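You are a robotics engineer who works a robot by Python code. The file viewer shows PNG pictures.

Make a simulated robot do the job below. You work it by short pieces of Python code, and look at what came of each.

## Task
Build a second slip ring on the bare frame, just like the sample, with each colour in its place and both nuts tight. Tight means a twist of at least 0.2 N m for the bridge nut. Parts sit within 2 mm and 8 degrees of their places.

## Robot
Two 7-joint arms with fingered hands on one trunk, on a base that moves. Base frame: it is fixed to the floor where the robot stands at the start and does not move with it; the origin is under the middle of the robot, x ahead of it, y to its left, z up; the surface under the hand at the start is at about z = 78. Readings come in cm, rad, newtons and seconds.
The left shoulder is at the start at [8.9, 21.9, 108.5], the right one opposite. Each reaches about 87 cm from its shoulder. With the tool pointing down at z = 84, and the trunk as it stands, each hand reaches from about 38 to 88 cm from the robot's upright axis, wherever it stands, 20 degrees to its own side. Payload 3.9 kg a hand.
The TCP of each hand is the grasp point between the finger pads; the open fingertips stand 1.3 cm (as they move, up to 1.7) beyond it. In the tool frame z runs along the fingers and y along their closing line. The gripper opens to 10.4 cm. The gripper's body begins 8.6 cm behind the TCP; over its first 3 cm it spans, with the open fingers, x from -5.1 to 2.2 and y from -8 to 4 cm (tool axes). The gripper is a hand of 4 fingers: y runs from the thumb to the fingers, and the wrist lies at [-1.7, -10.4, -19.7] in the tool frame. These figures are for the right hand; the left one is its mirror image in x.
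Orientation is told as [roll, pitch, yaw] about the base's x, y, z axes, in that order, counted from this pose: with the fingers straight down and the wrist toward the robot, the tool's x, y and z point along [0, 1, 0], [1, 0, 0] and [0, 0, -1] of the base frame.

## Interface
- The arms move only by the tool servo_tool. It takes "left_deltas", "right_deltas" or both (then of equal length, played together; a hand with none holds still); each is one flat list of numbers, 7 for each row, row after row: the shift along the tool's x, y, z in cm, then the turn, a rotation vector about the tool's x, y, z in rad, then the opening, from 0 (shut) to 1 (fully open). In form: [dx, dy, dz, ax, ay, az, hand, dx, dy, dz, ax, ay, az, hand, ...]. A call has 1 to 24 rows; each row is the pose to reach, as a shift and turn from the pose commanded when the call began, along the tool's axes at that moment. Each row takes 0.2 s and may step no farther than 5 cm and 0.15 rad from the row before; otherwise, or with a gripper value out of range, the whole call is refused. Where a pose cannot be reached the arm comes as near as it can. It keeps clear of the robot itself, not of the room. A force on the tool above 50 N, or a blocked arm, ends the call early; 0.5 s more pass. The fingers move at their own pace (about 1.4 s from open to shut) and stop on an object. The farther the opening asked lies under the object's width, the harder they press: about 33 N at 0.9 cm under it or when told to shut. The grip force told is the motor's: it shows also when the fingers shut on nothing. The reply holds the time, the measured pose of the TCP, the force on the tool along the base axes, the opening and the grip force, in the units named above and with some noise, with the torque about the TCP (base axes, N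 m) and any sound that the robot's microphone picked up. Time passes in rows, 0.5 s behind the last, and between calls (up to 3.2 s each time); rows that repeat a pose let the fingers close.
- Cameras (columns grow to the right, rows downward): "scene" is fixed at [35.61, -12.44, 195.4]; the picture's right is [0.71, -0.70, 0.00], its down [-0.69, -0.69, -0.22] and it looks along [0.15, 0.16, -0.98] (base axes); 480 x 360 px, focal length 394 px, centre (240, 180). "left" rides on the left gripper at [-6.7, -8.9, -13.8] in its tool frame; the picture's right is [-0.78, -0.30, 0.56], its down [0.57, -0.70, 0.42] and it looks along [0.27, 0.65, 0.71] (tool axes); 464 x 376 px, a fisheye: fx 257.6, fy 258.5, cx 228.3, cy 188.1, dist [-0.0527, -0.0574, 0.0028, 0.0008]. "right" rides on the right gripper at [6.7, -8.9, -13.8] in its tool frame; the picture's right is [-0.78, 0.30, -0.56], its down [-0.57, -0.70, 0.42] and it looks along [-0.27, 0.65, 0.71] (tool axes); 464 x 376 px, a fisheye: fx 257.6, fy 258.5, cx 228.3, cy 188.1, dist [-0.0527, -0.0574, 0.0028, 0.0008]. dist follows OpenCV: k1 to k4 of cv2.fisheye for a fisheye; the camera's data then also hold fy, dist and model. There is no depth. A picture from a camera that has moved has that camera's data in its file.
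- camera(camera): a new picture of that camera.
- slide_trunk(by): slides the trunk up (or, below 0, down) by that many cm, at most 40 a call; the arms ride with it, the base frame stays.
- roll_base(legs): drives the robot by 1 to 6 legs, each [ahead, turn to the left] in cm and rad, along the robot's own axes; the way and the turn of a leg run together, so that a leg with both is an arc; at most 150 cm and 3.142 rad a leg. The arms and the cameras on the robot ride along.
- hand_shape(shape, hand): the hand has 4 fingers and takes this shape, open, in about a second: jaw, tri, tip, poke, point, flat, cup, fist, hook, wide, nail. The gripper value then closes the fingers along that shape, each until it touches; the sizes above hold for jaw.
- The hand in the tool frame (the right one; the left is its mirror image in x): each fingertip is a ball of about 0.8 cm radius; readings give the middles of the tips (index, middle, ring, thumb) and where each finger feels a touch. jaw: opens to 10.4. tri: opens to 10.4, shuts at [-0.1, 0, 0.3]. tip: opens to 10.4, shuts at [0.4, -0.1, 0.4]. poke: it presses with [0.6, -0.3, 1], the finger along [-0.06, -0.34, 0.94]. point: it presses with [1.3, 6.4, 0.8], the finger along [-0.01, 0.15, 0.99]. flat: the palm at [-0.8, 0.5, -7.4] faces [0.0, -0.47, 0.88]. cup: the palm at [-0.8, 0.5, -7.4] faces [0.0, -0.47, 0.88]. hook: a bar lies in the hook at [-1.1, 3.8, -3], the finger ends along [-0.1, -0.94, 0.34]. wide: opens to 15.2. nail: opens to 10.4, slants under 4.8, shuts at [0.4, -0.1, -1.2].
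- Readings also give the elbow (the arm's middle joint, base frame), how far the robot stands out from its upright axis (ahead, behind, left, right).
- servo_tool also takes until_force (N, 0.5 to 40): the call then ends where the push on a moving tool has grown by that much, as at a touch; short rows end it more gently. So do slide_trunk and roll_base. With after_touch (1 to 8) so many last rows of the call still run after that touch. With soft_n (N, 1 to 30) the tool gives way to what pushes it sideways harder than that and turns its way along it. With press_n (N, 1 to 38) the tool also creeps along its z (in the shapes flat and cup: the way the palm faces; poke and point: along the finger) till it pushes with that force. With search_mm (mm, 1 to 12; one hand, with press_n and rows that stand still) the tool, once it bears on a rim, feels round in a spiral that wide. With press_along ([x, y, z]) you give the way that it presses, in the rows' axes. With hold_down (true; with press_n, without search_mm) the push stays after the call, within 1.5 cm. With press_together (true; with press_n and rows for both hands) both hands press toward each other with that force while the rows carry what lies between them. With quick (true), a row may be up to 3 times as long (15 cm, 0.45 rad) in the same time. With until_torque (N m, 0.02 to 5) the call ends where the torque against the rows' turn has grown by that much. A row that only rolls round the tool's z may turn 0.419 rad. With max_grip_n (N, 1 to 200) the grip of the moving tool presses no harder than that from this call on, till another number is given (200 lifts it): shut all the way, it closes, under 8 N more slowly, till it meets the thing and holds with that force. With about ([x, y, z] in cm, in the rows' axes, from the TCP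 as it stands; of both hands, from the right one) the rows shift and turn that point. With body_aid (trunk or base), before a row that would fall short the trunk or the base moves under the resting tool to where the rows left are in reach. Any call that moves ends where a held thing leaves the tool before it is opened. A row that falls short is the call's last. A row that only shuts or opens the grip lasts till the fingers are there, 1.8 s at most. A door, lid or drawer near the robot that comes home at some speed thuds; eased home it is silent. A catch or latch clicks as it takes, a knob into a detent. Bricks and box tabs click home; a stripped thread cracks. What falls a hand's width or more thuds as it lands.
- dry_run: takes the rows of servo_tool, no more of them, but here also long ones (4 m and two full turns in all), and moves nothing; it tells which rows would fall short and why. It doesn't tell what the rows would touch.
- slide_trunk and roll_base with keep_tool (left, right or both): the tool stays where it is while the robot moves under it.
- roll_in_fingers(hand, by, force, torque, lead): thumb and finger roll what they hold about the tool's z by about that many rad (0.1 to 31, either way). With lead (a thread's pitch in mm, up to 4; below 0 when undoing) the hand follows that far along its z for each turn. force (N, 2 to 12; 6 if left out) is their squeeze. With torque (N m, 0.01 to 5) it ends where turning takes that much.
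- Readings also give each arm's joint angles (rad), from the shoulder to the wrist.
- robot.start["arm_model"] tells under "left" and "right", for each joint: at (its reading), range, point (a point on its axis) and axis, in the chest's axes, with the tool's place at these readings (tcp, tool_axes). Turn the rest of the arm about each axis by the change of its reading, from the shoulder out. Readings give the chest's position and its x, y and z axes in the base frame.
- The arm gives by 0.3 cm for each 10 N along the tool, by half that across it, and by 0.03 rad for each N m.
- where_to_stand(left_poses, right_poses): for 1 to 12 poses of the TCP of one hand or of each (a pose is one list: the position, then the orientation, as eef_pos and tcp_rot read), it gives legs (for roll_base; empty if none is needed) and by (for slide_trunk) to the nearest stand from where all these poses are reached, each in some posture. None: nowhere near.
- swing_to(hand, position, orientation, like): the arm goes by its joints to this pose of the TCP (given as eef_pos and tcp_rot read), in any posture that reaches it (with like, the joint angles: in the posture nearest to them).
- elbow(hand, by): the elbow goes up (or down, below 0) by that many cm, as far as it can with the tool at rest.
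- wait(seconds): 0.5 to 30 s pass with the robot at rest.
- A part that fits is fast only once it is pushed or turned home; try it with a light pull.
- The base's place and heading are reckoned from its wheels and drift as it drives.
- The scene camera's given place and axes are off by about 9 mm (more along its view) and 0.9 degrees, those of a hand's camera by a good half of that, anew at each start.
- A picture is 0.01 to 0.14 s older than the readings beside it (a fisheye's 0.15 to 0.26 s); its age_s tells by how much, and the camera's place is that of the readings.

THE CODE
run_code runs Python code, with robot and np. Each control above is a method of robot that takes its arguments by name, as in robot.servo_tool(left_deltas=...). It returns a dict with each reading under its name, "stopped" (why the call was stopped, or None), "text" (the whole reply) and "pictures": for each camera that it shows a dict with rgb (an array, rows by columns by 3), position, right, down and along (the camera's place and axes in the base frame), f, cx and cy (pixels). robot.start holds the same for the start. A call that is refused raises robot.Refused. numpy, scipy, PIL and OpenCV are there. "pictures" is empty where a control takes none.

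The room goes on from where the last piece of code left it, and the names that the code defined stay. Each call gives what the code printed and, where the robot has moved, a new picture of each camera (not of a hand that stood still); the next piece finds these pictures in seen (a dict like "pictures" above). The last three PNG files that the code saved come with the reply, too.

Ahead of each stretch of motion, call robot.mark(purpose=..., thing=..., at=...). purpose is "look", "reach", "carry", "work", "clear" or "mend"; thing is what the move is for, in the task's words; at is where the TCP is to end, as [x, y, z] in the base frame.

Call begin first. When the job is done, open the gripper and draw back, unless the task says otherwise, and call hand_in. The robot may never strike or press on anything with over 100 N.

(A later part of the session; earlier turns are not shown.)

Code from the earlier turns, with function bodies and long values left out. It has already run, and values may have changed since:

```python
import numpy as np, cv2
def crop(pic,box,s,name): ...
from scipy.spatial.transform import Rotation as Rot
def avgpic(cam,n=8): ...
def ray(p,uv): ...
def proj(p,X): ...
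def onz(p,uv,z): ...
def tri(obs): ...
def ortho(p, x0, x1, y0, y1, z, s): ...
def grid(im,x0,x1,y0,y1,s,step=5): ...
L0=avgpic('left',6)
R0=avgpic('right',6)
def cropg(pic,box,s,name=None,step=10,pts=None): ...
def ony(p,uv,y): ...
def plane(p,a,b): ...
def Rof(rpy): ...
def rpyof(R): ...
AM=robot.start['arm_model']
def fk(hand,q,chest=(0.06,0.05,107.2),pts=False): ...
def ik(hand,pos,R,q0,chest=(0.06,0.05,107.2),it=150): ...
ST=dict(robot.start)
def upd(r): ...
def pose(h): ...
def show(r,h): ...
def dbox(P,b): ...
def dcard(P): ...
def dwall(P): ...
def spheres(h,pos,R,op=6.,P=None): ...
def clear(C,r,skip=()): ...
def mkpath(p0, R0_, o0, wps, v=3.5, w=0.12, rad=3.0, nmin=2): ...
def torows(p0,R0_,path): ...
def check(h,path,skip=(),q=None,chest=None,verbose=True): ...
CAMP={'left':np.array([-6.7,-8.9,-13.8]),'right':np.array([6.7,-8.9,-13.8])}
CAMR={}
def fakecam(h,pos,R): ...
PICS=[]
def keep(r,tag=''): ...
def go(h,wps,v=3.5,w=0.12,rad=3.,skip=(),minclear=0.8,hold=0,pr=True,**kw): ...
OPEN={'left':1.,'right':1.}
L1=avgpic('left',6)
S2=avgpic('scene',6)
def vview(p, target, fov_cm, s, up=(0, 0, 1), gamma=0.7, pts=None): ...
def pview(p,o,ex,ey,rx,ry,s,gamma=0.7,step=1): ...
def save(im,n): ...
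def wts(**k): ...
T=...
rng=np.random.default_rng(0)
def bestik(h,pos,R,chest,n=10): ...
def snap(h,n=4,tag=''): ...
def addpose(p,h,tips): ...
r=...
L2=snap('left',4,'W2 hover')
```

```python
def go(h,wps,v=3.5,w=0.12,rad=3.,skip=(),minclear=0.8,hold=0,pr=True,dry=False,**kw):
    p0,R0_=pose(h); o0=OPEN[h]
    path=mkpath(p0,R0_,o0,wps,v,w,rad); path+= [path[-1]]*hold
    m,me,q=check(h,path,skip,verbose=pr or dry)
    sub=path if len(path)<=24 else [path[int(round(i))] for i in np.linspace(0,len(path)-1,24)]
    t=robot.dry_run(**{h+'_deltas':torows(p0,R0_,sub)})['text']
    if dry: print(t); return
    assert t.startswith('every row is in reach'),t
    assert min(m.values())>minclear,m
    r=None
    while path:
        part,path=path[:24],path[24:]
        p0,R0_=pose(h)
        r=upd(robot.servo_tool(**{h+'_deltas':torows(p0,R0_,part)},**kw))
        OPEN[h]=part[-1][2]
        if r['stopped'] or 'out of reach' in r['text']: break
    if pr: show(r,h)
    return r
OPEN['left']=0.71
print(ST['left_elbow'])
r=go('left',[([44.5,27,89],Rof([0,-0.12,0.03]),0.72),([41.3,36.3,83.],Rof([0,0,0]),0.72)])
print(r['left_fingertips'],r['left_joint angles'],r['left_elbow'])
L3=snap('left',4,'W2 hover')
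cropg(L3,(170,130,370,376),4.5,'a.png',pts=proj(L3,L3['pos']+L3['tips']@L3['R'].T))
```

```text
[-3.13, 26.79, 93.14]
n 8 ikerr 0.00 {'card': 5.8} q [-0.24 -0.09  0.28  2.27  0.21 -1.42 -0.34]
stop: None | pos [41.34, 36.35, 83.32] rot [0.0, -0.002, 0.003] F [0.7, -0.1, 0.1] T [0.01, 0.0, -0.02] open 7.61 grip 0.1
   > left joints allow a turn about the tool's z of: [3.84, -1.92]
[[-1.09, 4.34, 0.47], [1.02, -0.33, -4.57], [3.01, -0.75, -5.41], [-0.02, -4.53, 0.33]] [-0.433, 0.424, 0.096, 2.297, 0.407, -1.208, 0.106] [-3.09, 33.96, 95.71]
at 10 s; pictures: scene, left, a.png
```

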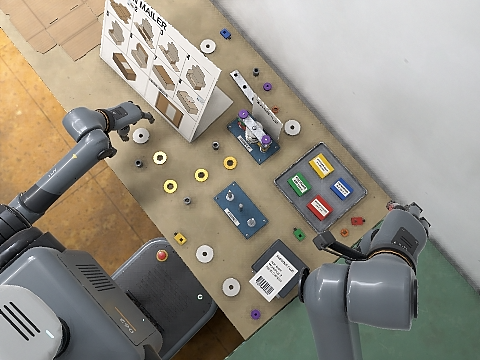

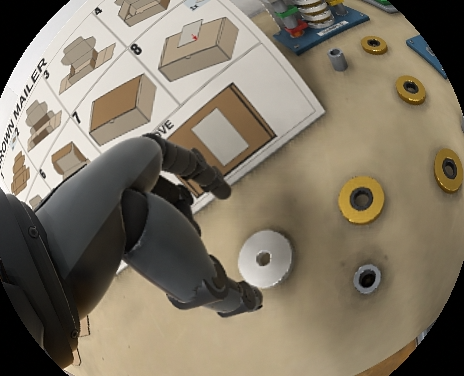

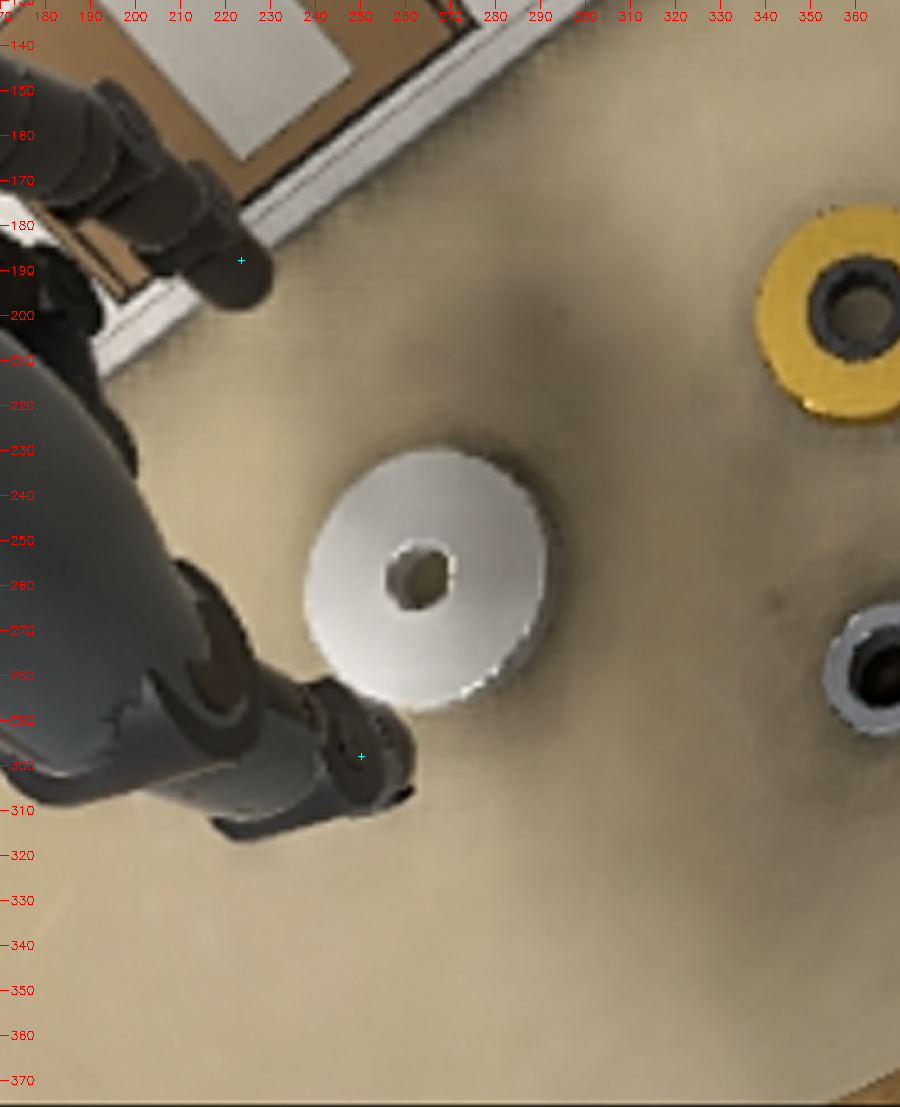

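```python
from scipy.optimize import least_squares
from scipy.ndimage import map_coordinates, gaussian_filter1d
MOUNT={'left':np.zeros(6),'right':np.zeros(6)}
def cal(p,m=None,dp=None):
    h=p['cam']; m=MOUNT[h] if m is None else m
    pos,R=p['pos'],p['R']
    if dp is not None: pos=pos+dp[:3]; R=Rot.from_rotvec(dp[3:]).as_matrix()@R
    M=R@CAMR[h]@Rot.from_rotvec(m[3:]).as_matrix(); q=dict(p)
    q.update(position=pos+R@(CAMP[h]+m[:3]),right=M[:,0],down=M[:,1],along=M[:,2]); return q
def circ(c,r,n=48,R=None,a0=0,a1=2*np.pi):
    t=a0+(np.arange(n)+.5)/n*(a1-a0); u=np.stack([np.cos(t),np.sin(t),0*t],1); T=np.stack([-np.sin(t),np.cos(t),0*t],1)
    if R is not None: u=u@R.T; T=T@R.T
    return np.array(c)+r*u,T
def seg(a,b,n=8,m=0.12):
    a,b=np.array(a,float),np.array(b,float); t=np.linspace(m,1-m,n)[:,None]; T=(b-a)/np.linalg.norm(b-a)
    return a+(b-a)*t,np.tile(T,(n,1))
def cat(L): return np.concatenate([a for a,b in L]),np.concatenate([b for a,b in L])
def findedges(p,X,T,search,img=None):
    img=p['rgb'].astype(float) if img is None else img
    if img.ndim==2: img=img[...,None]
    uv=proj(p,X); t=proj(p,X+0.02*T)-uv; t/=np.linalg.norm(t,axis=1,keepdims=True)+1e-12; n=np.stack([t[:,1],-t[:,0]],1)
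    s=np.arange(-search-1,search+1.01,0.2)
    prof=0
    for k in(-0.6,0,0.6):
        Q=uv[:,None]+s[None,:,None]*n[:,None]+k*t[:,None]
        prof=prof+np.stack([map_coordinates(img[...,c],[Q[...,1],Q[...,0]],order=1,mode='nearest') for c in range(img.shape[2])],-1)/3
    g=np.linalg.norm(gaussian_filter1d(prof,3,axis=1,order=1,mode='nearest'),axis=-1)/0.2
    pk=(g[:,1:-1]>=g[:,:-2])&(g[:,1:-1]>g[:,2:])&(np.abs(s[1:-1])<=search)
    sc=np.where(pk,g[:,1:-1]*np.exp(-0.5*(s[1:-1]/(search*0.9))**2),0); i=sc.argmax(1)+1; a=np.arange(len(i))
    den=g[a,i-1]-2*g[a,i]+g[a,i+1]; off=np.where(den<0,0.5*(g[a,i-1]-g[a,i+1])/np.minimum(den,-1e-9),0)
    st=np.where(sc.max(1)>0,g[a,i],0); H,W=img.shape[:2]
    ins=(uv[:,0]>2)&(uv[:,0]<W-3)&(uv[:,1]>2)&(uv[:,1]<H-3)
    if 'dist' in p: ins&=np.hypot(uv[:,0]-p['cx'],uv[:,1]-p['cy'])<247
    return uv+n*(s[i]+0.2*off)[:,None],n,st*ins
def edgefit(p,fn,x0,free,searches=(4,2.5,1.5,1.5),ming=4,img=None,prior=None,mask=None):
    x=np.array(x0,float); free=list(free)
    for S in searches:
        X,T=fn(x); E,n,st=findedges(p,X,T,S,img); w=np.clip(st/(3*ming),0,1)*(st>ming)
        if mask is not None:
            uv=np.clip(proj(p,X).round().astype(int),0,[463,375]); w=w*(~mask[uv[:,1],uv[:,0]])
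        def res(v):
            y=x.copy(); y[free]=v
            e=w*((proj(p,fn(y)[0])-E)*n).sum(1)
            if prior is not None: e=np.r_[e,(y-np.array(x0))[free]/np.array(prior)*0.3]
            return e
        o=least_squares(res,x[free],loss='cauchy',f_scale=max(0.3,S/5)); x[free]=o.x
    e=((proj(p,fn(x)[0])-E)*n).sum(1); ok=(w>0)&(np.abs(e)<0.8)
    return x,dict(rms=float(np.sqrt(np.mean(e[ok]**2))) if ok.any() else 9,inl=ok.mean(),E=E[ok],uv=proj(p,fn(x)[0]),n=n[ok],ok=ok)
def dots(p,uv,s=8,mar=12,E=None,gamma=0.75,size=None):
    c=(uv.min(0)+uv.max(0))/2; hw=(uv.max(0)-uv.min(0)).max()/2+mar
    if size: s=size/(2*hw)
    x0,y0=c-hw; N=size or int(2*hw*s)
    im=cv2.warpAffine(p['rgb'],np.array([[s,0,-x0*s],[0,s,-y0*s]]),(N,N),flags=cv2.INTER_CUBIC); im=(255*(im/255.)**gamma).astype(np.uint8)
    for q in uv: cv2.circle(im,(int(round((q[0]-x0)*s)),int(round((q[1]-y0)*s))),1,(255,0,0),-1)
    if E is not None:
        for q in E: cv2.circle(im,(int(round((q[0]-x0)*s)),int(round((q[1]-y0)*s))),1,(0,255,255),-1)
    return im
def tile(ims,nc):
    ims=list(ims)
    while len(ims)%nc: ims.append(np.zeros_like(ims[0]))
    return np.concatenate([np.concatenate(ims[i:i+nc],1) for i in range(0,len(ims),nc)],0)
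VL=[L0,L1,L2,L3]
rings={'B1':[(365.3,280.3),(337,303),(374,220),(374,44)],'B2':[(368.5,327.5),None,(374,286),(410,89)],'B3':[None,None,(356,365),(448,169)],'B4':[None,None,(280,365),(361,199)]}
OBS={}; ims=[]
for n,l in rings.items():
    for p,uv in zip(VL,l):
        if uv is None: continue
        c=cal(p); X=onz(c,uv,78.6)[0]
        x,i=edgefit(c,lambda x:circ(x[:3],x[3]),[*X,1.0],[0,1,3],searches=(2,1.5,1.2))
        print(n,x.round(2),round(i['rms'],2),round(i['inl'],2)); ims.append(dots(c,i['uv'],size=300,mar=10))
        OBS.setdefault(n,[]).append((p,proj(c,x[:3])[0]))
save(tile(ims,4),'a.png')
cropg(L2,(270,90,464,300),5.5,'b.png'); cropg(L3,(260,0,464,130),6,'c.png')
```

```text
B1 [55.1  10.52 78.6   1.01] 0.11 1.0
B1 [54.73 10.64 78.6   1.  ] 0.28 1.0
B1 [54.73 10.75 78.6   0.99] 0.1 1.0
B1 [54.21 11.17 78.6   0.97] 0.24 1.0
B2 [46.25 13.77 78.6   1.  ] 0.14 1.0
B2 [45.82 14.   78.6   1.  ] 0.22 1.0
B2 [45.37 14.44 78.6   0.98] 0.21 1.0
B3 [36.85 17.86 78.6   1.02] 0.11 0.83
B3 [36.49 18.33 78.6   0.99] 0.25 0.98
B4 [40.46 26.54 78.6   1.02] 0.12 1.0
B4 [40.08 26.9  78.6   0.99] 0.2 1.0
at 10 s; pictures: a.png, b.png, c.png
```

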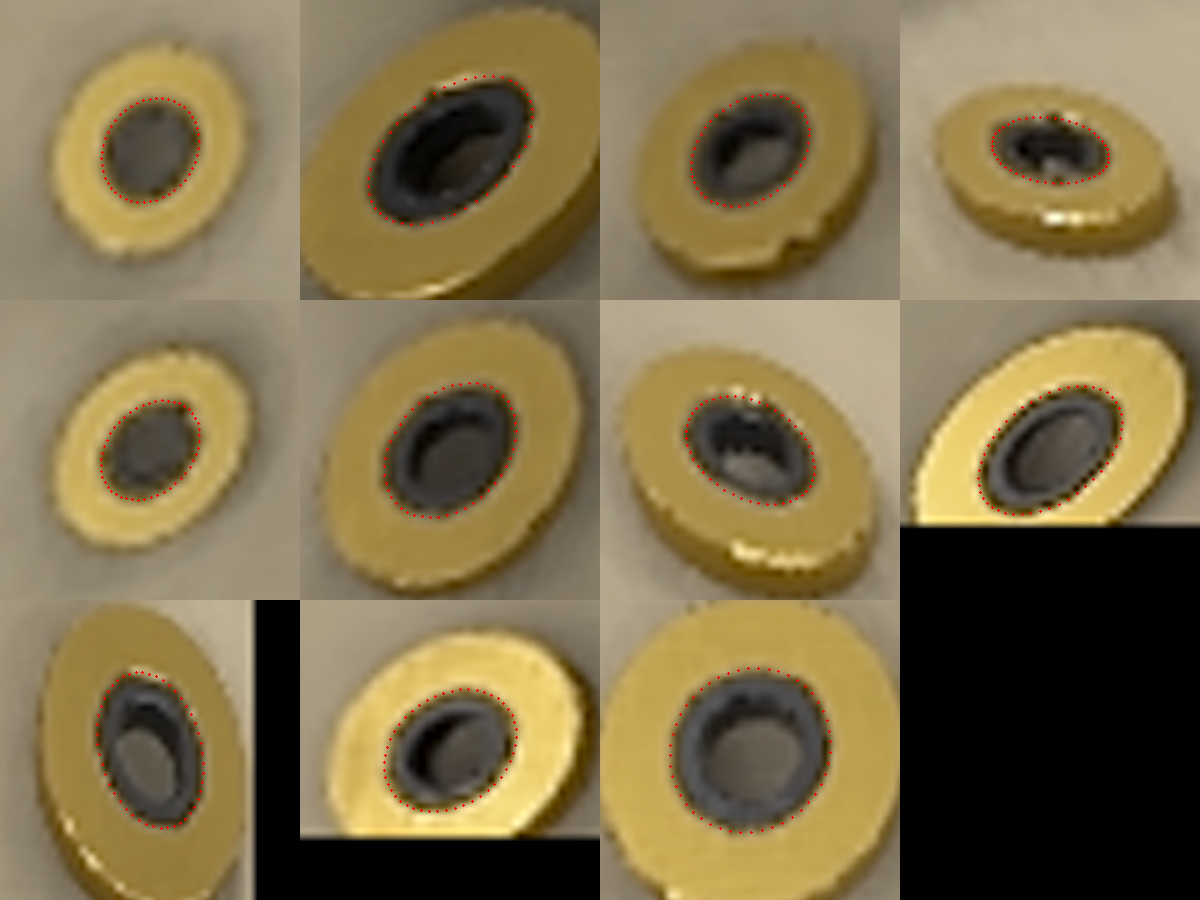

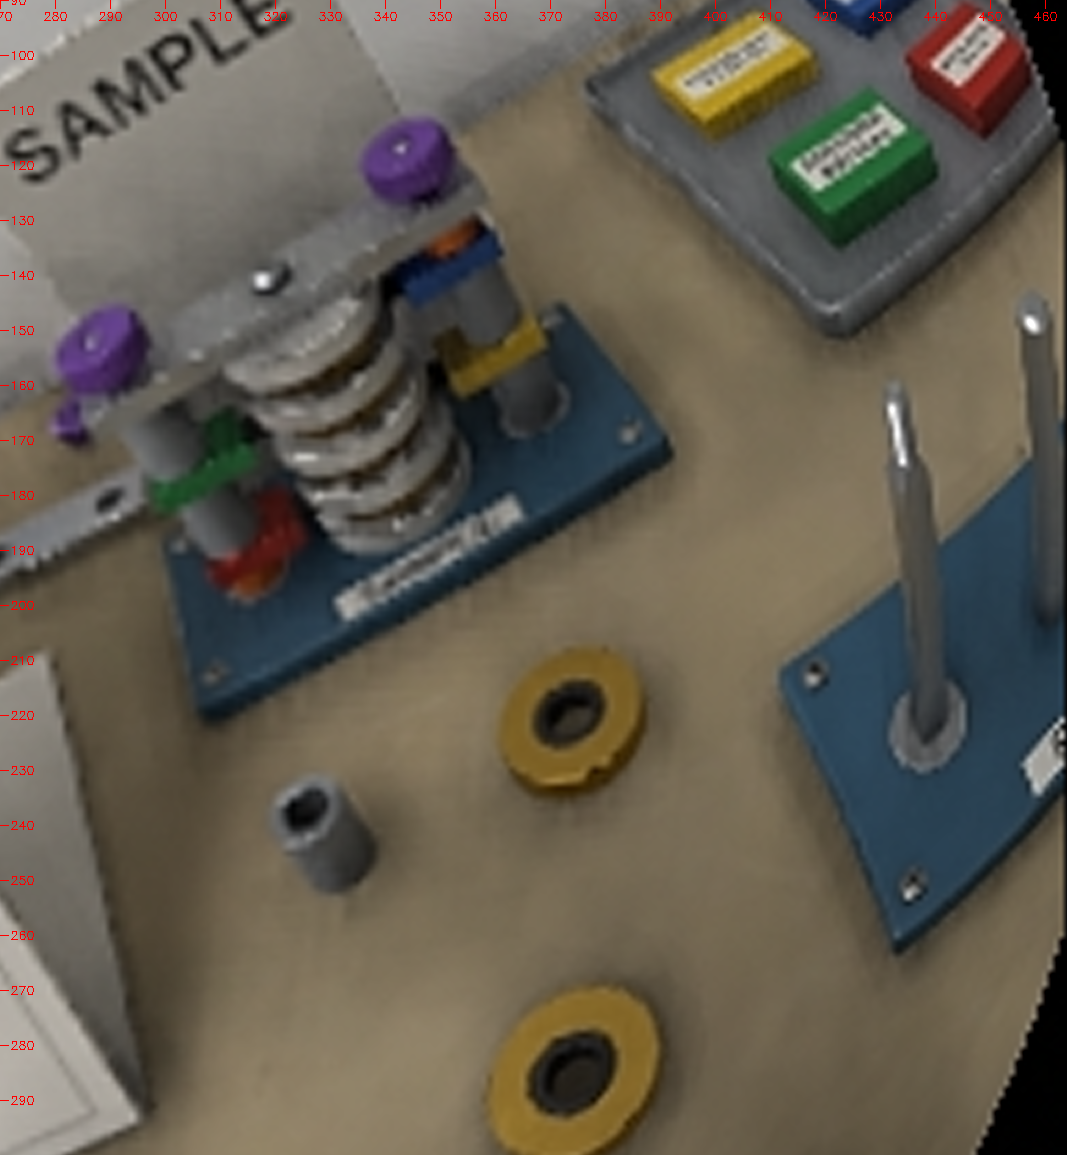

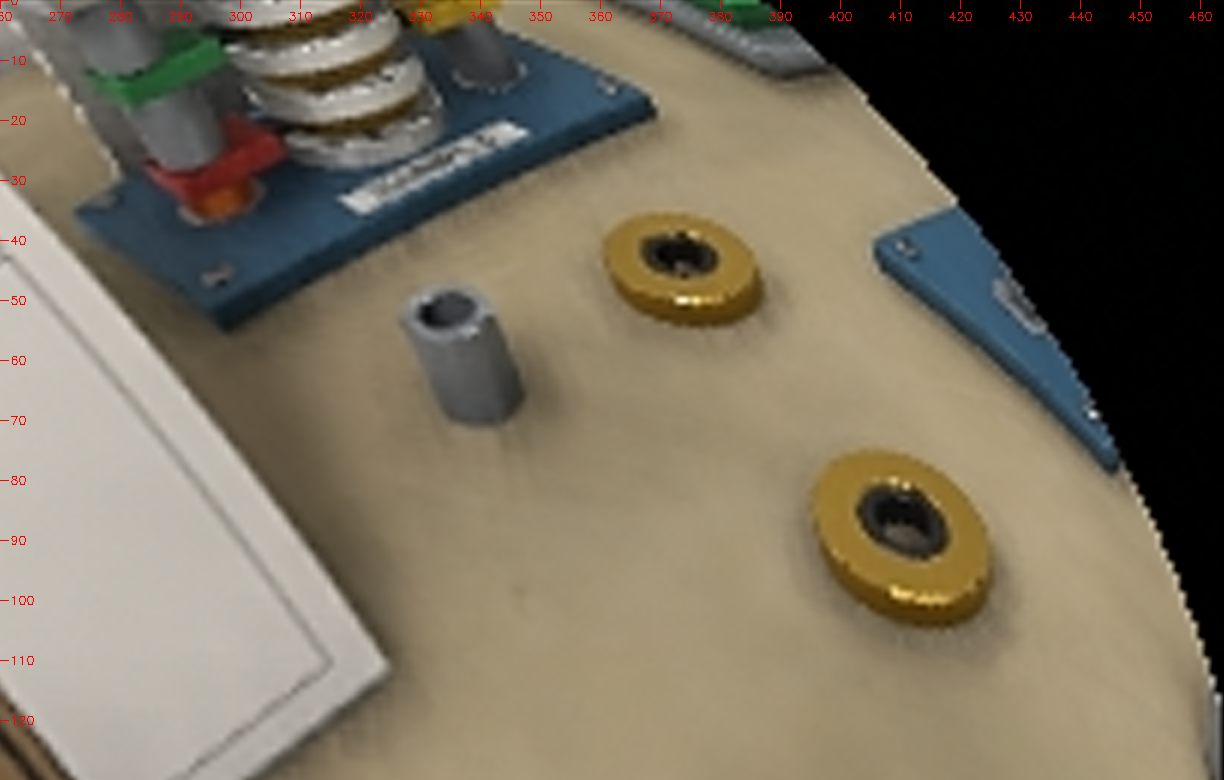

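```python
man={'sNR':[(372.7,233.3),(385.3,214),(384.7,168.5),(361.7,14.7)],'sNL':[(310.5,269),(264.3,271),(309.1,212.2),(296.2,45.8)],
'fFL':[(397.7,278),(414.4,302.1),(418,212.5),(411,41.5)],'fNL':[(407.2,306),None,(435.8,251.5),(441.8,68.7)],'G1':[(332.3,298.2),(252.7,314),(325.6,237.1),(334.5,51.7)],
'cardc':[(314,334.5),None,(296.6,292.8),(325,110.8)],'nutL':[(299,238.3),None,(286.7,152.4),None],'nutR':[(351,207),None,(343.1,117.1),None],
'br1':[(242.2,244.7),(225.3,244.3),(249.3,201.5),None],'br2':[(261,236.3),(246.4,235),(269.1,191.1),None],'br3':[(280.8,227.2),None,(289.8,180.8),None],
'colL':[(411.5,285.7),None,(438.7,221.3),None],'signTR':[(335,165.6),(291,70.5),(320,74),None]}
for n,l in man.items(): OBS[n]=[(p,np.array(uv)) for p,uv in zip(VL,l) if uv is not None]
WGT={n:(1/0.2 if n[0]=='B' else 1/0.5) for n in OBS}; WGT['signTR']=1/1.0
PTS={}
def bundle(sp=0.04,sr=0.001,extra=None,names=None,pr=True):
    names=[n for n in (names or OBS) if len(OBS[n])>=2]
    views=[]
    for n in names:
        for p,uv in OBS[n]:
            if not any(p is v for v in views): views.append(p)
    per=[[(k,uv,WGT.get(n,2)) for k,n in enumerate(names) for p,uv in OBS[n] if p is v] for v in views]
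    per=[(np.array([a[0] for a in l]),np.array([a[1] for a in l]),np.array([a[2] for a in l])) for l in per]
    X0=np.array([tri([(cal(p),uv) for p,uv in OBS[n]])[0] for n in names]); nv=len(views)
    def res(x):
        M={'left':x[:6],'right':x[6:12]}; D=x[12:12+6*nv].reshape(nv,6); X=x[12+6*nv:].reshape(-1,3); e=[]
        for v,d,(k,uv,w) in zip(views,D,per):
            e.append(((proj(cal(v,M[v['cam']],d),X[k])-uv)*w[:,None]).ravel())
        e.append((D/np.array([sp]*3+[sr]*3)).ravel()); e.append(x[:12]/np.array(([0.35]*3+[0.006]*3)*2))
        zs=np.array([X[k,2] for k,n in enumerate(names) if n in('B1','B2','B3','B4')])
        if len(zs): e.append((zs-zs.mean())/0.02)
        if extra: e.append(extra(M,dict(zip(names,X))))
        return np.concatenate(e)
    o=least_squares(res,np.r_[MOUNT['left'],MOUNT['right'],np.zeros(6*nv),X0.ravel()],loss='soft_l1',f_scale=2,x_scale='jac')
    x=o.x; sd=np.sqrt(np.diag(np.linalg.pinv(o.jac.T@o.jac)))
    MOUNT['left']=x[:6].copy(); MOUNT['right']=x[6:12].copy(); X=x[12+6*nv:].reshape(-1,3); D=x[12:12+6*nv].reshape(nv,6)
    for n,a in zip(names,X): PTS[n]=a
    if pr:
        print('cost',round(2*o.cost,1),'n',len(o.fun)-len(x)); print('L',x[:6].round(4),sd[:6].round(4)); print('R',x[6:12].round(4),sd[6:12].round(4))
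        print('dpose max',np.abs(D).max(0).round(4))
        for k,n in enumerate(names): print(n,X[k].round(2),sd[12+6*nv+3*k:][:3].round(2),[tuple((proj(cal(p),X[k])[0]-uv).round(1).tolist()) for p,uv in OBS[n]][-6:])
np.set_printoptions(suppress=True,linewidth=200)
bundle()
for p in VL: print(proj(cal(p),p['pos']+p['tips'][[0,3]]@p['R'].T).round(1).ravel(), p['pos'].round(2))
```

```text
cost 20.5 n 53
L [ 0.0653 -0.286  -0.4652 -0.0088  0.0037  0.0036] [0.3429 0.1324 0.1589 0.0018 0.0033 0.0024]
R [-0. -0. -0.  0.  0.  0.] [0.35  0.35  0.35  0.006 0.006 0.006]
dpose max [0.0184 0.0206 0.0241 0.0003 0.0003 0.0005]
B1 [54.4  10.76 78.27] [0.16 0.35 0.16] [(-0.2, 0.2), (0.1, 0.2), (0.1, -0.2), (-0.1, -0.0)]
B2 [45.38 14.05 78.27] [0.15 0.35 0.17] [(-0.1, 0.2), (0.2, -0.2), (-0.2, -0.1)]
B3 [36.22 18.   78.27] [0.14 0.35 0.17] [(0.2, 0.0), (-0.2, -0.2)]
B4 [39.93 26.9  78.26] [0.13 0.35 0.17] [(-0.1, -0.1), (-0.0, -0.2)]
sNR [61.43  4.9  78.67] [0.2  0.36 0.18] [(0.3, -0.2), (-0.0, 0.6), (0.1, -0.2), (-0.3, -0.5)]
sNL [62.63 19.11 78.62] [0.16 0.36 0.17] [(-0.1, 0.4), (0.2, -0.2), (-0.2, -0.0), (0.1, 0.1)]
fFL [50.6   4.89 78.46] [0.19 0.35 0.2 ] [(0.1, -0.1), (-0.0, 0.5), (0.1, -0.2), (-0.4, -0.3)]
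fNL [43.89  5.44 78.45] [0.18 0.35 0.21] [(-0.0, 0.2), (0.0, -0.3), (-0.1, -0.0)]
G1 [54.79 17.6  79.91] [0.15 0.35 0.17] [(-0.0, 0.4), (0.0, -0.1), (0.1, -0.3), (-0.0, 0.3)]
cardc [49.95 23.94 78.01] [0.16 0.35 0.19] [(0.5, -0.1), (-0.4, -0.2), (-0.0, 0.0)]
nutL [65.81 16.83 87.91] [0.18 0.36 0.19] [(-0.4, 0.4), (0.4, -0.4)]
nutR [65.04  6.69 87.94] [0.18 0.36 0.19] [(-0.3, 0.3), (0.3, -0.4)]
br1 [76.04 30.68 78.37] [0.2  0.39 0.2 ] [(-0.3, 0.4), (0.1, 0.1), (0.2, -0.3)]
br2 [75.25 25.67 78.38] [0.19 0.38 0.2 ] [(-0.1, 0.2), (0.1, 0.1), (0.0, -0.1)]
br3 [74.51 20.77 78.27] [0.24 0.38 0.26] [(-0.2, 0.2), (0.2, -0.2)]
colL [47.08  3.07 78.55] [0.2  0.36 0.25] [(0.1, 0.2), (0.0, -0.1)]
signTR [69.65  5.34 93.87] [0.21 0.37 0.18] [(0.3, -0.3), (-0.4, 0.6), (0.4, -0.3)]
[220.3 170.1 258.9 311.7] [ 58.28  16.87 112.99]
[225.  190.1 247.1 283.8] [55.99 15.03 86.8 ]
[225.6 185.3 252.1 291.1] [44.75 20.99 95.14]
[225.4 185.1 252.5 291.9] [41.21 36.4  83.2 ]
at 10 s; pictures: none, as the robot has not moved
```

```python
def sph(p,c,r,a0,a1,n=24):
    a=np.array(c)-p['position']; a/=np.linalg.norm(a); ex=p['right']-a*(a@p['right']); ex/=np.linalg.norm(ex); ey=np.cross(a,ex)
    return circ(c,r,n,np.stack([ex,ey,a],1),a0,a1)
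TIPOBS=[]; ims=[]
for p,uv in ((L1,(224,198)),(L2,(221.5,190)),(L3,(221.3,189.7))):
    c=cal(p); X=p['pos']+p['R']@p['tips'][0]; D=np.linalg.norm(X-c['position'])
    x,i=edgefit(c,lambda x:sph(c,c['position']+D*ray(c,x[:2])[0],x[2],-0.5,2.2),[*uv,0.78],[0,1,2],searches=(3,2,1.5))
    print(x.round(2),i['rms'],proj(c,X).round(1)); ims.append(dots(c,i['uv'],size=380,mar=25,gamma=0.5)); TIPOBS.append((p,x[:2]))
save(tile(ims,3),'a.png')
def extra(M,X): return np.concatenate([(proj(cal(p,M[p['cam']]),p['pos']+p['R']@p['tips'][0])[0]-uv)/2.0 for p,uv in TIPOBS])
bundle(extra=extra)
def cyl(p,c,r,h,R=None,n=48,near=True,bottom=True):
    # c: centre of the top face
    R=np.eye(3) if R is None else R
    v=R.T@(p['position']-np.array(c)); a=np.arctan2(v[1],v[0]); L=[]
    L.append(circ(c,r,n//2,R,a+np.pi/2,a+1.5*np.pi))
    if near: L.append(circ(c,r,n//2,R,a-np.pi/2,a+np.pi/2))
    if bottom: L.append(circ(np.array(c)-R[:,2]*h,r,n//2,R,a-1.3,a+1.3))
    if h>1.5:
        for sg in(1,-1):
            b=a+sg*np.arccos(min(1,r/np.hypot(v[0],v[1]))); e=np.array(c)+R@np.array([np.cos(b),np.sin(b),0])*r; L.append(seg(e,e-R[:,2]*h,8))
    return cat(L)
c=cal(L3); X=onz(c,(263,258),PTS['B1'][2])[0]
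x,i=edgefit(c,lambda x:cyl(c,x[:3],x[3],0.8,bottom=False),[*X,2.6],[0,1,3]); print(x.round(2),i['rms'],i['inl'])
save(dots(c,i['uv'],size=700),'b.png'); W2=x[:3].copy()
```

```text
[224.58 199.46   0.71] 0.10255690217358354 [[225.  190.1]]
[222.3  191.32   0.72] 0.12322030872834606 [[225.6 185.3]]
[222.3  190.73   0.69] 0.11554796485204265 [[225.4 185.1]]
cost 27.5 n 59
L [-0.4053 -0.1347 -0.6824 -0.0085  0.0049  0.0041] [0.1212 0.1003 0.1169 0.0018 0.0033 0.0024]
R [ 0. -0. -0. -0.  0.  0.] [0.35  0.35  0.35  0.006 0.006 0.006]
dpose max [0.0278 0.0286 0.0232 0.0004 0.0006 0.0004]
B1 [54.5  10.27 78.51] [0.16 0.12 0.11] [(-0.2, 0.4), (0.3, 0.1), (0.1, -0.2), (-0.1, -0.1)]
B2 [45.49 13.56 78.51] [0.14 0.12 0.11] [(-0.1, 0.4), (0.1, -0.2), (-0.2, -0.1)]
B3 [36.34 17.53 78.51] [0.13 0.12 0.11] [(0.1, -0.1), (-0.1, -0.2)]
B4 [40.05 26.42 78.51] [0.11 0.12 0.11] [(-0.0, -0.2), (-0.0, -0.1)]
sNR [61.52  4.4  78.91] [0.2  0.13 0.13] [(0.4, -0.0), (0.1, 0.5), (0.0, -0.2), (-0.3, -0.6)]
sNL [62.73 18.61 78.87] [0.15 0.14 0.11] [(-0.1, 0.6), (0.3, -0.2), (-0.2, -0.0), (0.0, 0.0)]
fFL [50.69  4.4  78.7 ] [0.18 0.13 0.16] [(0.2, 0.0), (0.1, 0.3), (0.1, -0.2), (-0.3, -0.3)]
fNL [43.98  4.96 78.7 ] [0.18 0.14 0.18] [(-0.0, 0.4), (-0.0, -0.4), (-0.0, -0.0)]
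G1 [54.89 17.11 80.16] [0.14 0.13 0.11] [(-0.1, 0.6), (0.2, -0.1), (0.1, -0.3), (-0.0, 0.2)]
cardc [50.06 23.45 78.25] [0.15 0.13 0.14] [(0.4, 0.1), (-0.4, -0.3), (-0.1, 0.0)]
nutL [65.91 16.33 88.15] [0.17 0.14 0.15] [(-0.5, 0.5), (0.4, -0.4)]
nutR [65.13  6.19 88.18] [0.17 0.15 0.14] [(-0.3, 0.4), (0.3, -0.3)]
br1 [76.12 30.14 78.62] [0.19 0.19 0.16] [(-0.3, 0.5), (0.2, 0.1), (0.2, -0.4)]
br2 [75.34 25.14 78.63] [0.19 0.17 0.15] [(-0.1, 0.3), (0.2, 0.0), (0.0, -0.2)]
br3 [74.59 20.25 78.51] [0.23 0.17 0.23] [(-0.2, 0.4), (0.2, -0.2)]
colL [47.17  2.58 78.8 ] [0.19 0.15 0.22] [(0.1, 0.3), (-0.1, -0.2)]
signTR [69.74  4.84 94.11] [0.21 0.16 0.13] [(0.4, -0.2), (-0.3, 0.6), (0.3, -0.3)]
[40.52 35.92 78.51  2.53] 0.33122476926944416 0.9375
at 10 s; pictures: a.png, b.png
```

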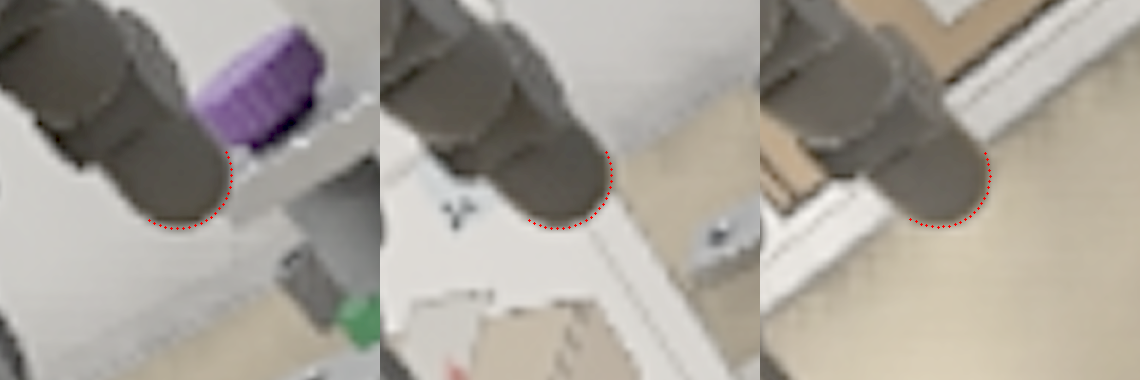

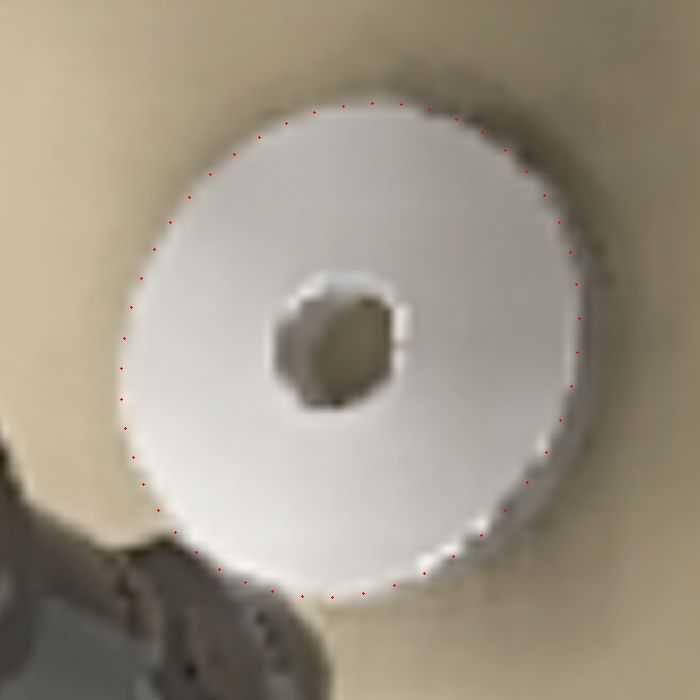

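```python
def still(o,n): return [0.,0,0,0,0,0,float(o)]*n
def sv(h,rows,pr=True,**kw):
    r=upd(robot.servo_tool(**{h+'_deltas':[float(x) for x in rows]},**kw)); OPEN[h]=float(rows[-1])
    if pr: show(r,h); print('   tips',r[h+'_fingertips'])
    return r
def campose(h):
    p=robot.camera(camera=h)['pictures'][h]
    M=np.stack([p['right'],p['down'],p['along']],1); U,_,Vt=np.linalg.svd(M@CAMR[h].T); R=U@Vt
    return p['position']-R@CAMP[h],R
print(campose('left')[0],rpyof(campose('left')[1]),pose('left')[0])
robot.mark(purpose='reach',thing='white disc 1',at=[40.6,36.35,78.9])
r=go('left',[([40.6,36.35,81.],Rof([0,0,0]),0.68),([40.6,36.35,79.7],Rof([0,0,0]),0.68)],v=2)
r=sv('left',still(0.68,5),press_n=3)
print(r['text'])
L4=snap('left',3,'W2 down'); print(L4['pos'])
cropg(L4,(170,130,330,330),5,'a.png',pts=proj(cal(L4),L4['pos']+L4['tips']@L4['R'].T))
```

```text
[41.20575865 36.40117068 83.20289908] [ 0.00437489 -0.00374817  0.00233254] [41.34 36.35 83.32]
n 4 ikerr 0.00 {'card': 5.1} q [-0.46  0.4   0.06  2.23  0.38 -1.11  0.07]
stop: None | pos [40.61, 36.15, 79.62] rot [0.0, 0.0, 0.003] F [-0.2, 0.3, -0.4] T [0.01, 0.0, -0.01] open 7.08 grip 0.0
   > left joints allow a turn about the tool's z of: [3.84, -1.222]
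stop: None | pos [40.7, 36.14, 79.15] rot [0.0, 0.0, 0.003] F [0.8, 0.0, 4.5] T [-0.02, 0.21, 0.0] open 7.08 grip 0.1
   > left_mean force: [0.26, -0.03, 0.96]
   > left_touch: [-, -, -, [-0.49, -4.99, 1.2]]
   > right_mean force: [0.11, -0.06, -0.14]
   > left joints allow a turn about the tool's z of: [3.84, -1.222]
   tips [[-1.1, 4.16, 0.29], [1.02, -0.33, -4.57], [3.01, -0.75, -5.41], [0.01, -4.53, 0.3]]
time: 12.3
left_eef_pos: [40.7, 36.14, 79.15]
left_tcp_rot: [0.0, 0.0, 0.003]
left_contact_force: [0.8, 0.0, 4.5]
left_mean force: [0.26, -0.03, 0.96]
left_wrist_torque: [-0.02, 0.21, 0.0]
left_opening: 7.08
left_gripper_force: 0.1
left_shape: nail
left_fingertips: [[-1.1, 4.16, 0.29], [1.02, -0.33, -4.57], [3.01, -0.75, -5.41], [0.01, -4.53, 0.3]]
left_touch: [-, -, -, [-0.49, -4.99, 1.2]]
left_joint angles: [-0.469, 0.389, 0.051, 2.218, 0.363, -1.094, 0.077]
left_elbow: [-4.19, 32.77, 95.67]
right_eef_pos: [54.89, -25.59, 128.31]
right_tcp_rot: [0.001, -0.001, 0.0]
right_contact_force: [-0.2, 0.4, -0.6]
right_mean force: [0.11, -0.06, -0.14]
right_wrist_torque: [0.03, -0.04, -0.03]
right_opening: 10.36
right_gripper_force: 0.1
right_shape: jaw
right_fingertips: [[1.21, 5.86, 0.24], [-1.1, 6.07, 0.4], [-3.5, 5.94, -0.05], [0.04, -6.03, 0.17]]
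right_joint angles: [1.133, 1.199, -0.291, 1.969, 1.295, -1.88, 0.806]
right_elbow: [26.91, -44.46, 122.87]
left joints allow a turn about the tool's z of: [3.84, -1.222]
trunk travel left (down, up): [-65.5, 28.5]
robot x, y, heading: [0.48, 0.17, -0.002]
stands out: [62.7, 23.5, 41.5, 52.6]
chest position: [-0.07, -0.12, 120.2]
chest axes: [[1.0, 0.0, 0.0002], [0.0, 1.0, 0.0004], [-0.0002, -0.0004, 1.0]]
[40.59584245 36.2002679  79.06265489]
at 12 s; pictures: scene, left, a.png
```

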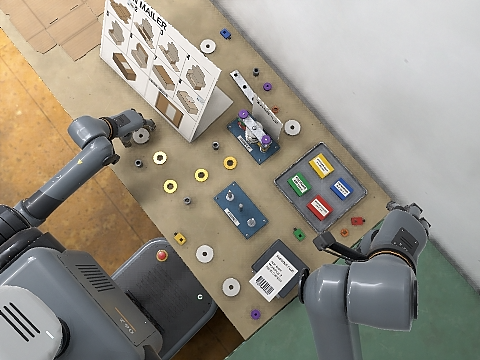

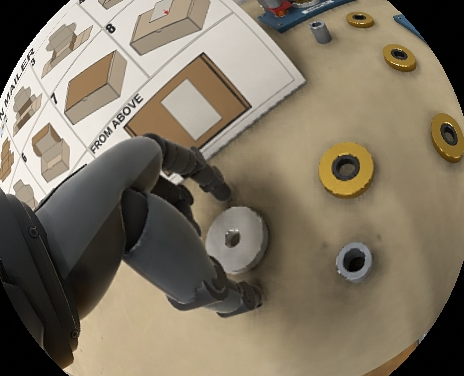

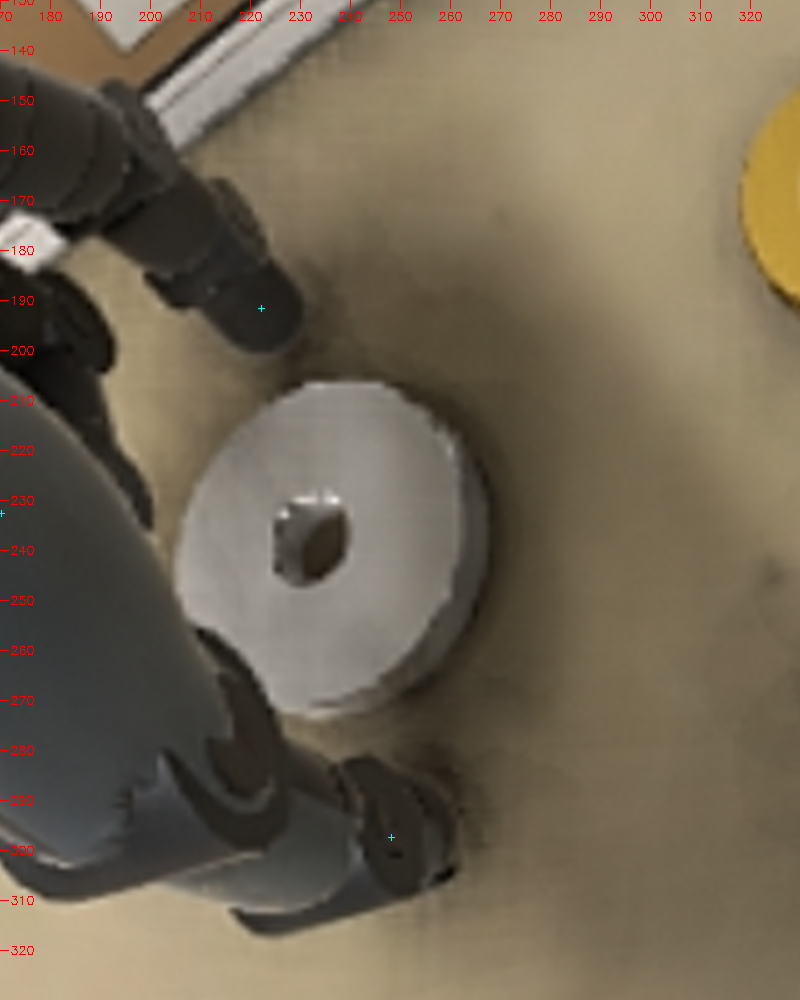

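```python
c=cal(L4)
x,i=edgefit(c,lambda x:cyl(c,x[:3],x[3],x[4]),[*W2,2.53,0.8],[0,1,3,4]); print(x.round(2),i['rms'],i['inl'],'tool',(L4['R'].T@(x[:3]-L4['pos'])).round(2))
im1=dots(c,i['uv'],size=550)
robot.mark(purpose='reach',thing='white disc 1',at=[40.6,36.2,79.1])
r=sv('left',still(0,4),press_n=3,max_grip_n=6)
L5=snap('left',3,'W2 shut'); print(L5['pos'],r.get('left_touch'))
c=cal(L5)
x,i=edgefit(c,lambda x:cyl(c,x[:3],x[3],x[4]),x,[0,1],searches=(6,4,2,1.5)); print(x.round(2),i['rms'],i['inl'],'tool',(L5['R'].T@(x[:3]-L5['pos'])).round(2))
save(tile([im1,dots(c,i['uv'],size=550,mar=25)],2),'a.png')
```

```text
[40.78 35.89 78.51  2.5   0.81] 0.29036754669740633 0.8472222222222222 tool [-0.31  0.18  0.55]
stop: None | pos [40.52, 36.21, 79.03] rot [0.001, 0.0, 0.003] F [0.2, 0.5, -0.1] T [-0.01, -0.01, -0.02] open 3.83 grip 0.0
   > left_mean force: [0.21, 0.15, 0.1]
   > right_mean force: [-0.24, 0.0, -0.12]
   > left joints allow a turn about the tool's z of: [3.84, -1.222]
   tips [[-0.9, 2.4, -1.18], [1.02, -0.33, -4.57], [3.01, -0.75, -5.41], [-0.07, -2.8, -1.23]]
[40.39005483 36.2325818  78.91482274] None
[40.6  35.92 78.51  2.5   0.81] 0.3654638271693699 0.7638888888888888 tool [-0.32  0.21  0.4 ]
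at 15 s; pictures: scene, left, a.png
```

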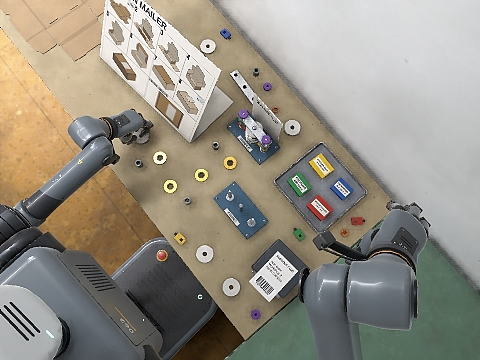

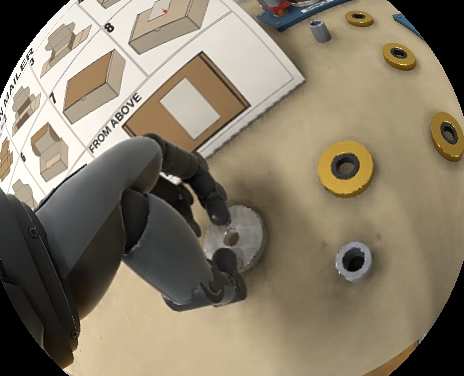

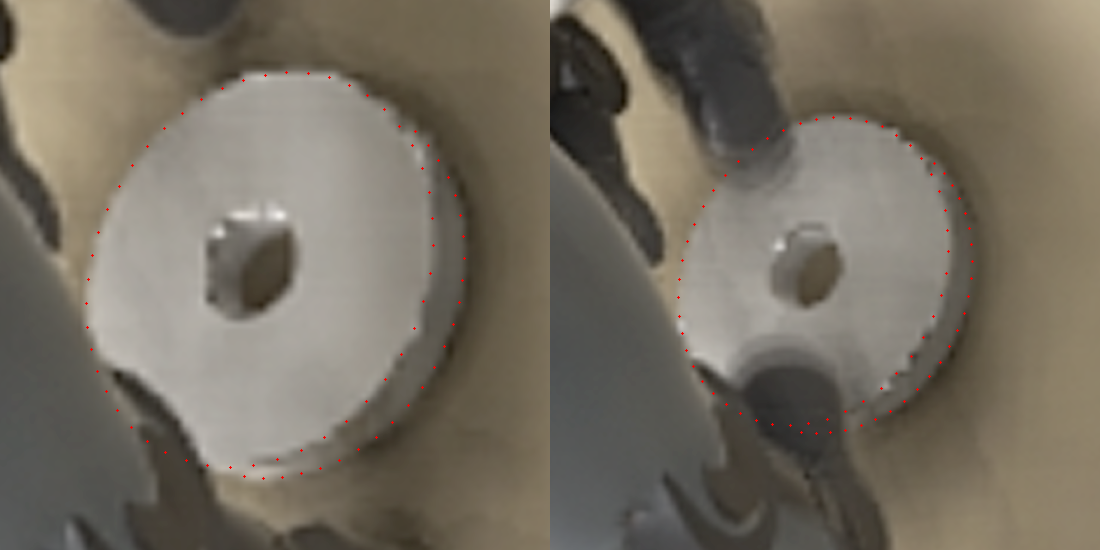

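```python
robot.mark(purpose='mend',thing='white disc 1',at=[40.65,35.9,79.1])
r=sv('left',[-0.15,0.1,-0.7,0,0,0,0.3, -0.32,0.2,-1.2,0,0,0,0.5])
r=upd(robot.hand_shape(shape='tri',hand='left')); print(r['left_fingertips']); OPEN['left']=1.
r=sv('left',[0,0,0.1,0,0,0,0.62, 0,0,0.3,0,0,0,0.62, 0,0,0.5,0,0,0,0.62])
r=sv('left',still(0.62,4),press_n=3)
L6=snap('left',3,'W2 down tri'); c=cal(L6); print(L6['pos'])
x,i=edgefit(c,lambda x:cyl(c,x[:3],x[3],x[4]),[40.7,35.9,78.51,2.5,0.8],[0,1],searches=(6,4,2,1.5)); print(x.round(2),i['rms'],i['inl'],'tool',(L6['R'].T@(x[:3]-L6['pos'])).round(2))
cropg(L6,(170,130,330,330),5,'a.png',pts=proj(cal(L6),L6['pos']+L6['tips']@L6['R'].T))
```

```text
stop: None | pos [40.76, 36.12, 80.27] rot [0.001, 0.0, 0.003] F [0.4, 0.5, -0.6] T [0.01, -0.04, 0.03] open 3.88 grip 0.2
   > left joints allow a turn about the tool's z of: [3.84, -1.396]
   tips [[-0.93, 2.81, -1.12], [1.02, -0.33, -4.57], [3.01, -0.75, -5.41], [0.02, -2.94, -1.23]]
[[-1.24, 5.78, 0.34], [1.06, 5.42, 0.37], [3.01, -0.75, -5.41], [-0.08, -5.81, 0.26]]
stop: None | pos [40.71, 35.93, 79.61] rot [0.001, 0.0, 0.003] F [0.4, 0.1, 0.0] T [0.01, -0.01, 0.03] open 6.64 grip 2.4
   > left joints allow a turn about the tool's z of: [3.84, -1.222]
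   tips [[-0.99, 4.02, 0.35], [1.16, 4.11, 0.45], [3.01, -0.75, -5.41], [0.0, -4.08, 0.35]]
stop: None | pos [40.7, 35.91, 79.31] rot [0.003, -0.002, 0.003] F [-0.9, 0.1, 1.2] T [0.04, -0.06, 0.01] open 6.57 grip 0.0
   > left_mean force: [-0.09, 0.18, 0.14]
   > left_touch: [-, [1.08, 3.94, 1.27], -, -]
   > right_mean force: [-0.03, 0.06, -0.03]
   > left joints allow a turn about the tool's z of: [3.84, -1.222]
   tips [[-0.99, 4.02, 0.35], [1.07, 4.01, 0.37], [3.01, -0.75, -5.41], [0.0, -4.08, 0.35]]
[40.81374259 35.9758885  79.16248556]
[40.76 35.94 78.51  2.5   0.8 ] 0.31411520029282447 0.75 tool [-0.04 -0.06  0.65]
at 19 s; pictures: scene, left, a.png
```

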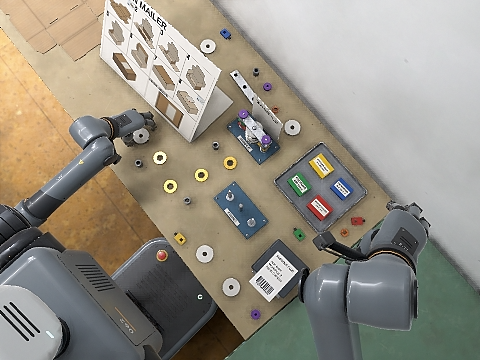

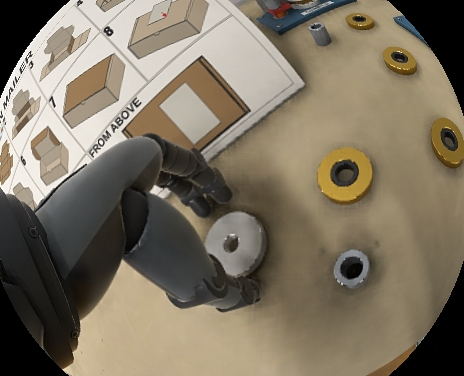

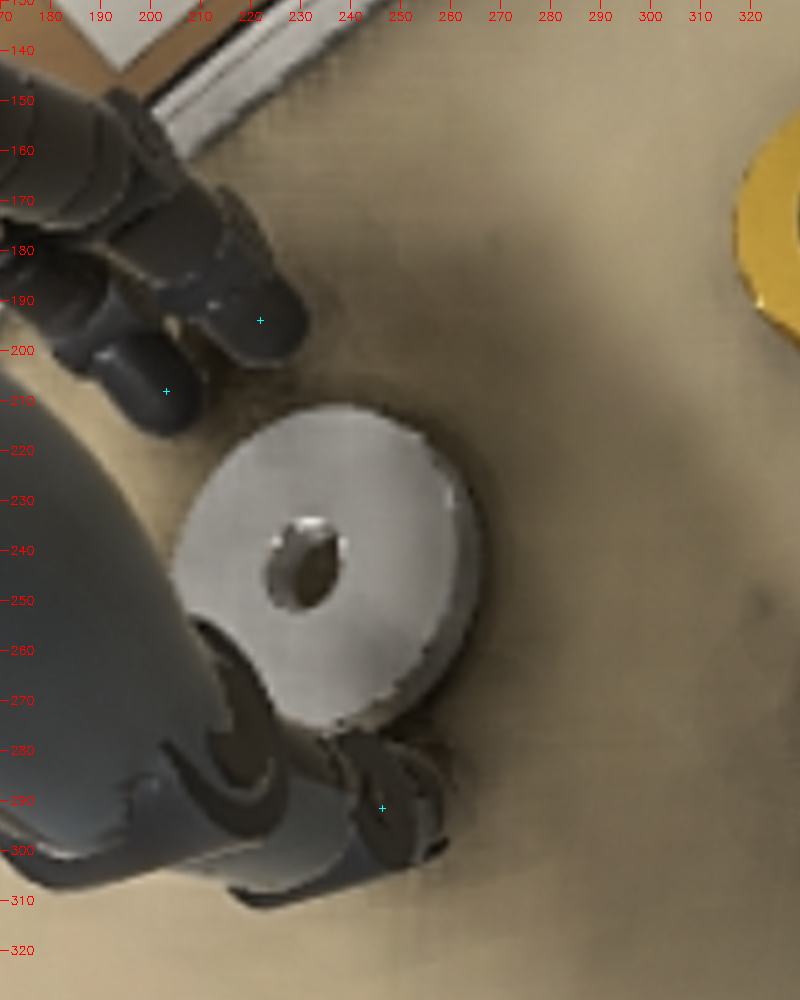

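```python
robot.mark(purpose='reach',thing='white disc 1',at=[40.7,35.9,79.1])
r=sv('left',still(0,2),press_n=3,max_grip_n=7)
print(r['left_touch'] if 'left_touch' in r else None)
if r['left_opening']>4.3 and r['left_gripper_force']>3:
    robot.mark(purpose='carry',thing='white disc 1',at=[40.7,35.9,82.3])
    r=sv('left',[0,0,-0.6,0,0,0,0, 0,0,-1.4,0,0,0,0, 0,0,-2.2,0,0,0,0, 0,0,-3,0,0,0,0])
L7=snap('left',3,'W2 lifted'); c=cal(L7); print(L7['pos'])
cropg(L7,(170,130,330,330),5,'a.png',pts=proj(cal(L7),L7['pos']+L7['tips']@L7['R'].T))
```

```text
stop: None | pos [40.77, 35.94, 79.29] rot [0.001, 0.002, 0.003] F [0.3, 0.5, 3.4] T [0.02, 0.1, 0.02] open 4.72 grip 0.1
   > left_mean force: [-0.08, 0.01, 2.77]
   > left_touch: [[-0.8, 2.1, 0.46], [1.09, 2.65, 1.34], -, [-0.33, -3.85, 1.14]]
   > right_mean force: [0.24, 0.23, -0.22]
   > left joints allow a turn about the tool's z of: [3.84, -1.222]
   tips [[-0.85, 2.74, 0.4], [1.1, 2.87, 0.39], [3.01, -0.75, -5.41], [0.03, -3.61, 0.24]]
[[-0.8, 2.1, 0.46], [1.09, 2.65, 1.34], None, [-0.33, -3.85, 1.14]]
[40.74724732 35.95815251 79.277985  ]
at 20 s; pictures: scene, left, a.png
```

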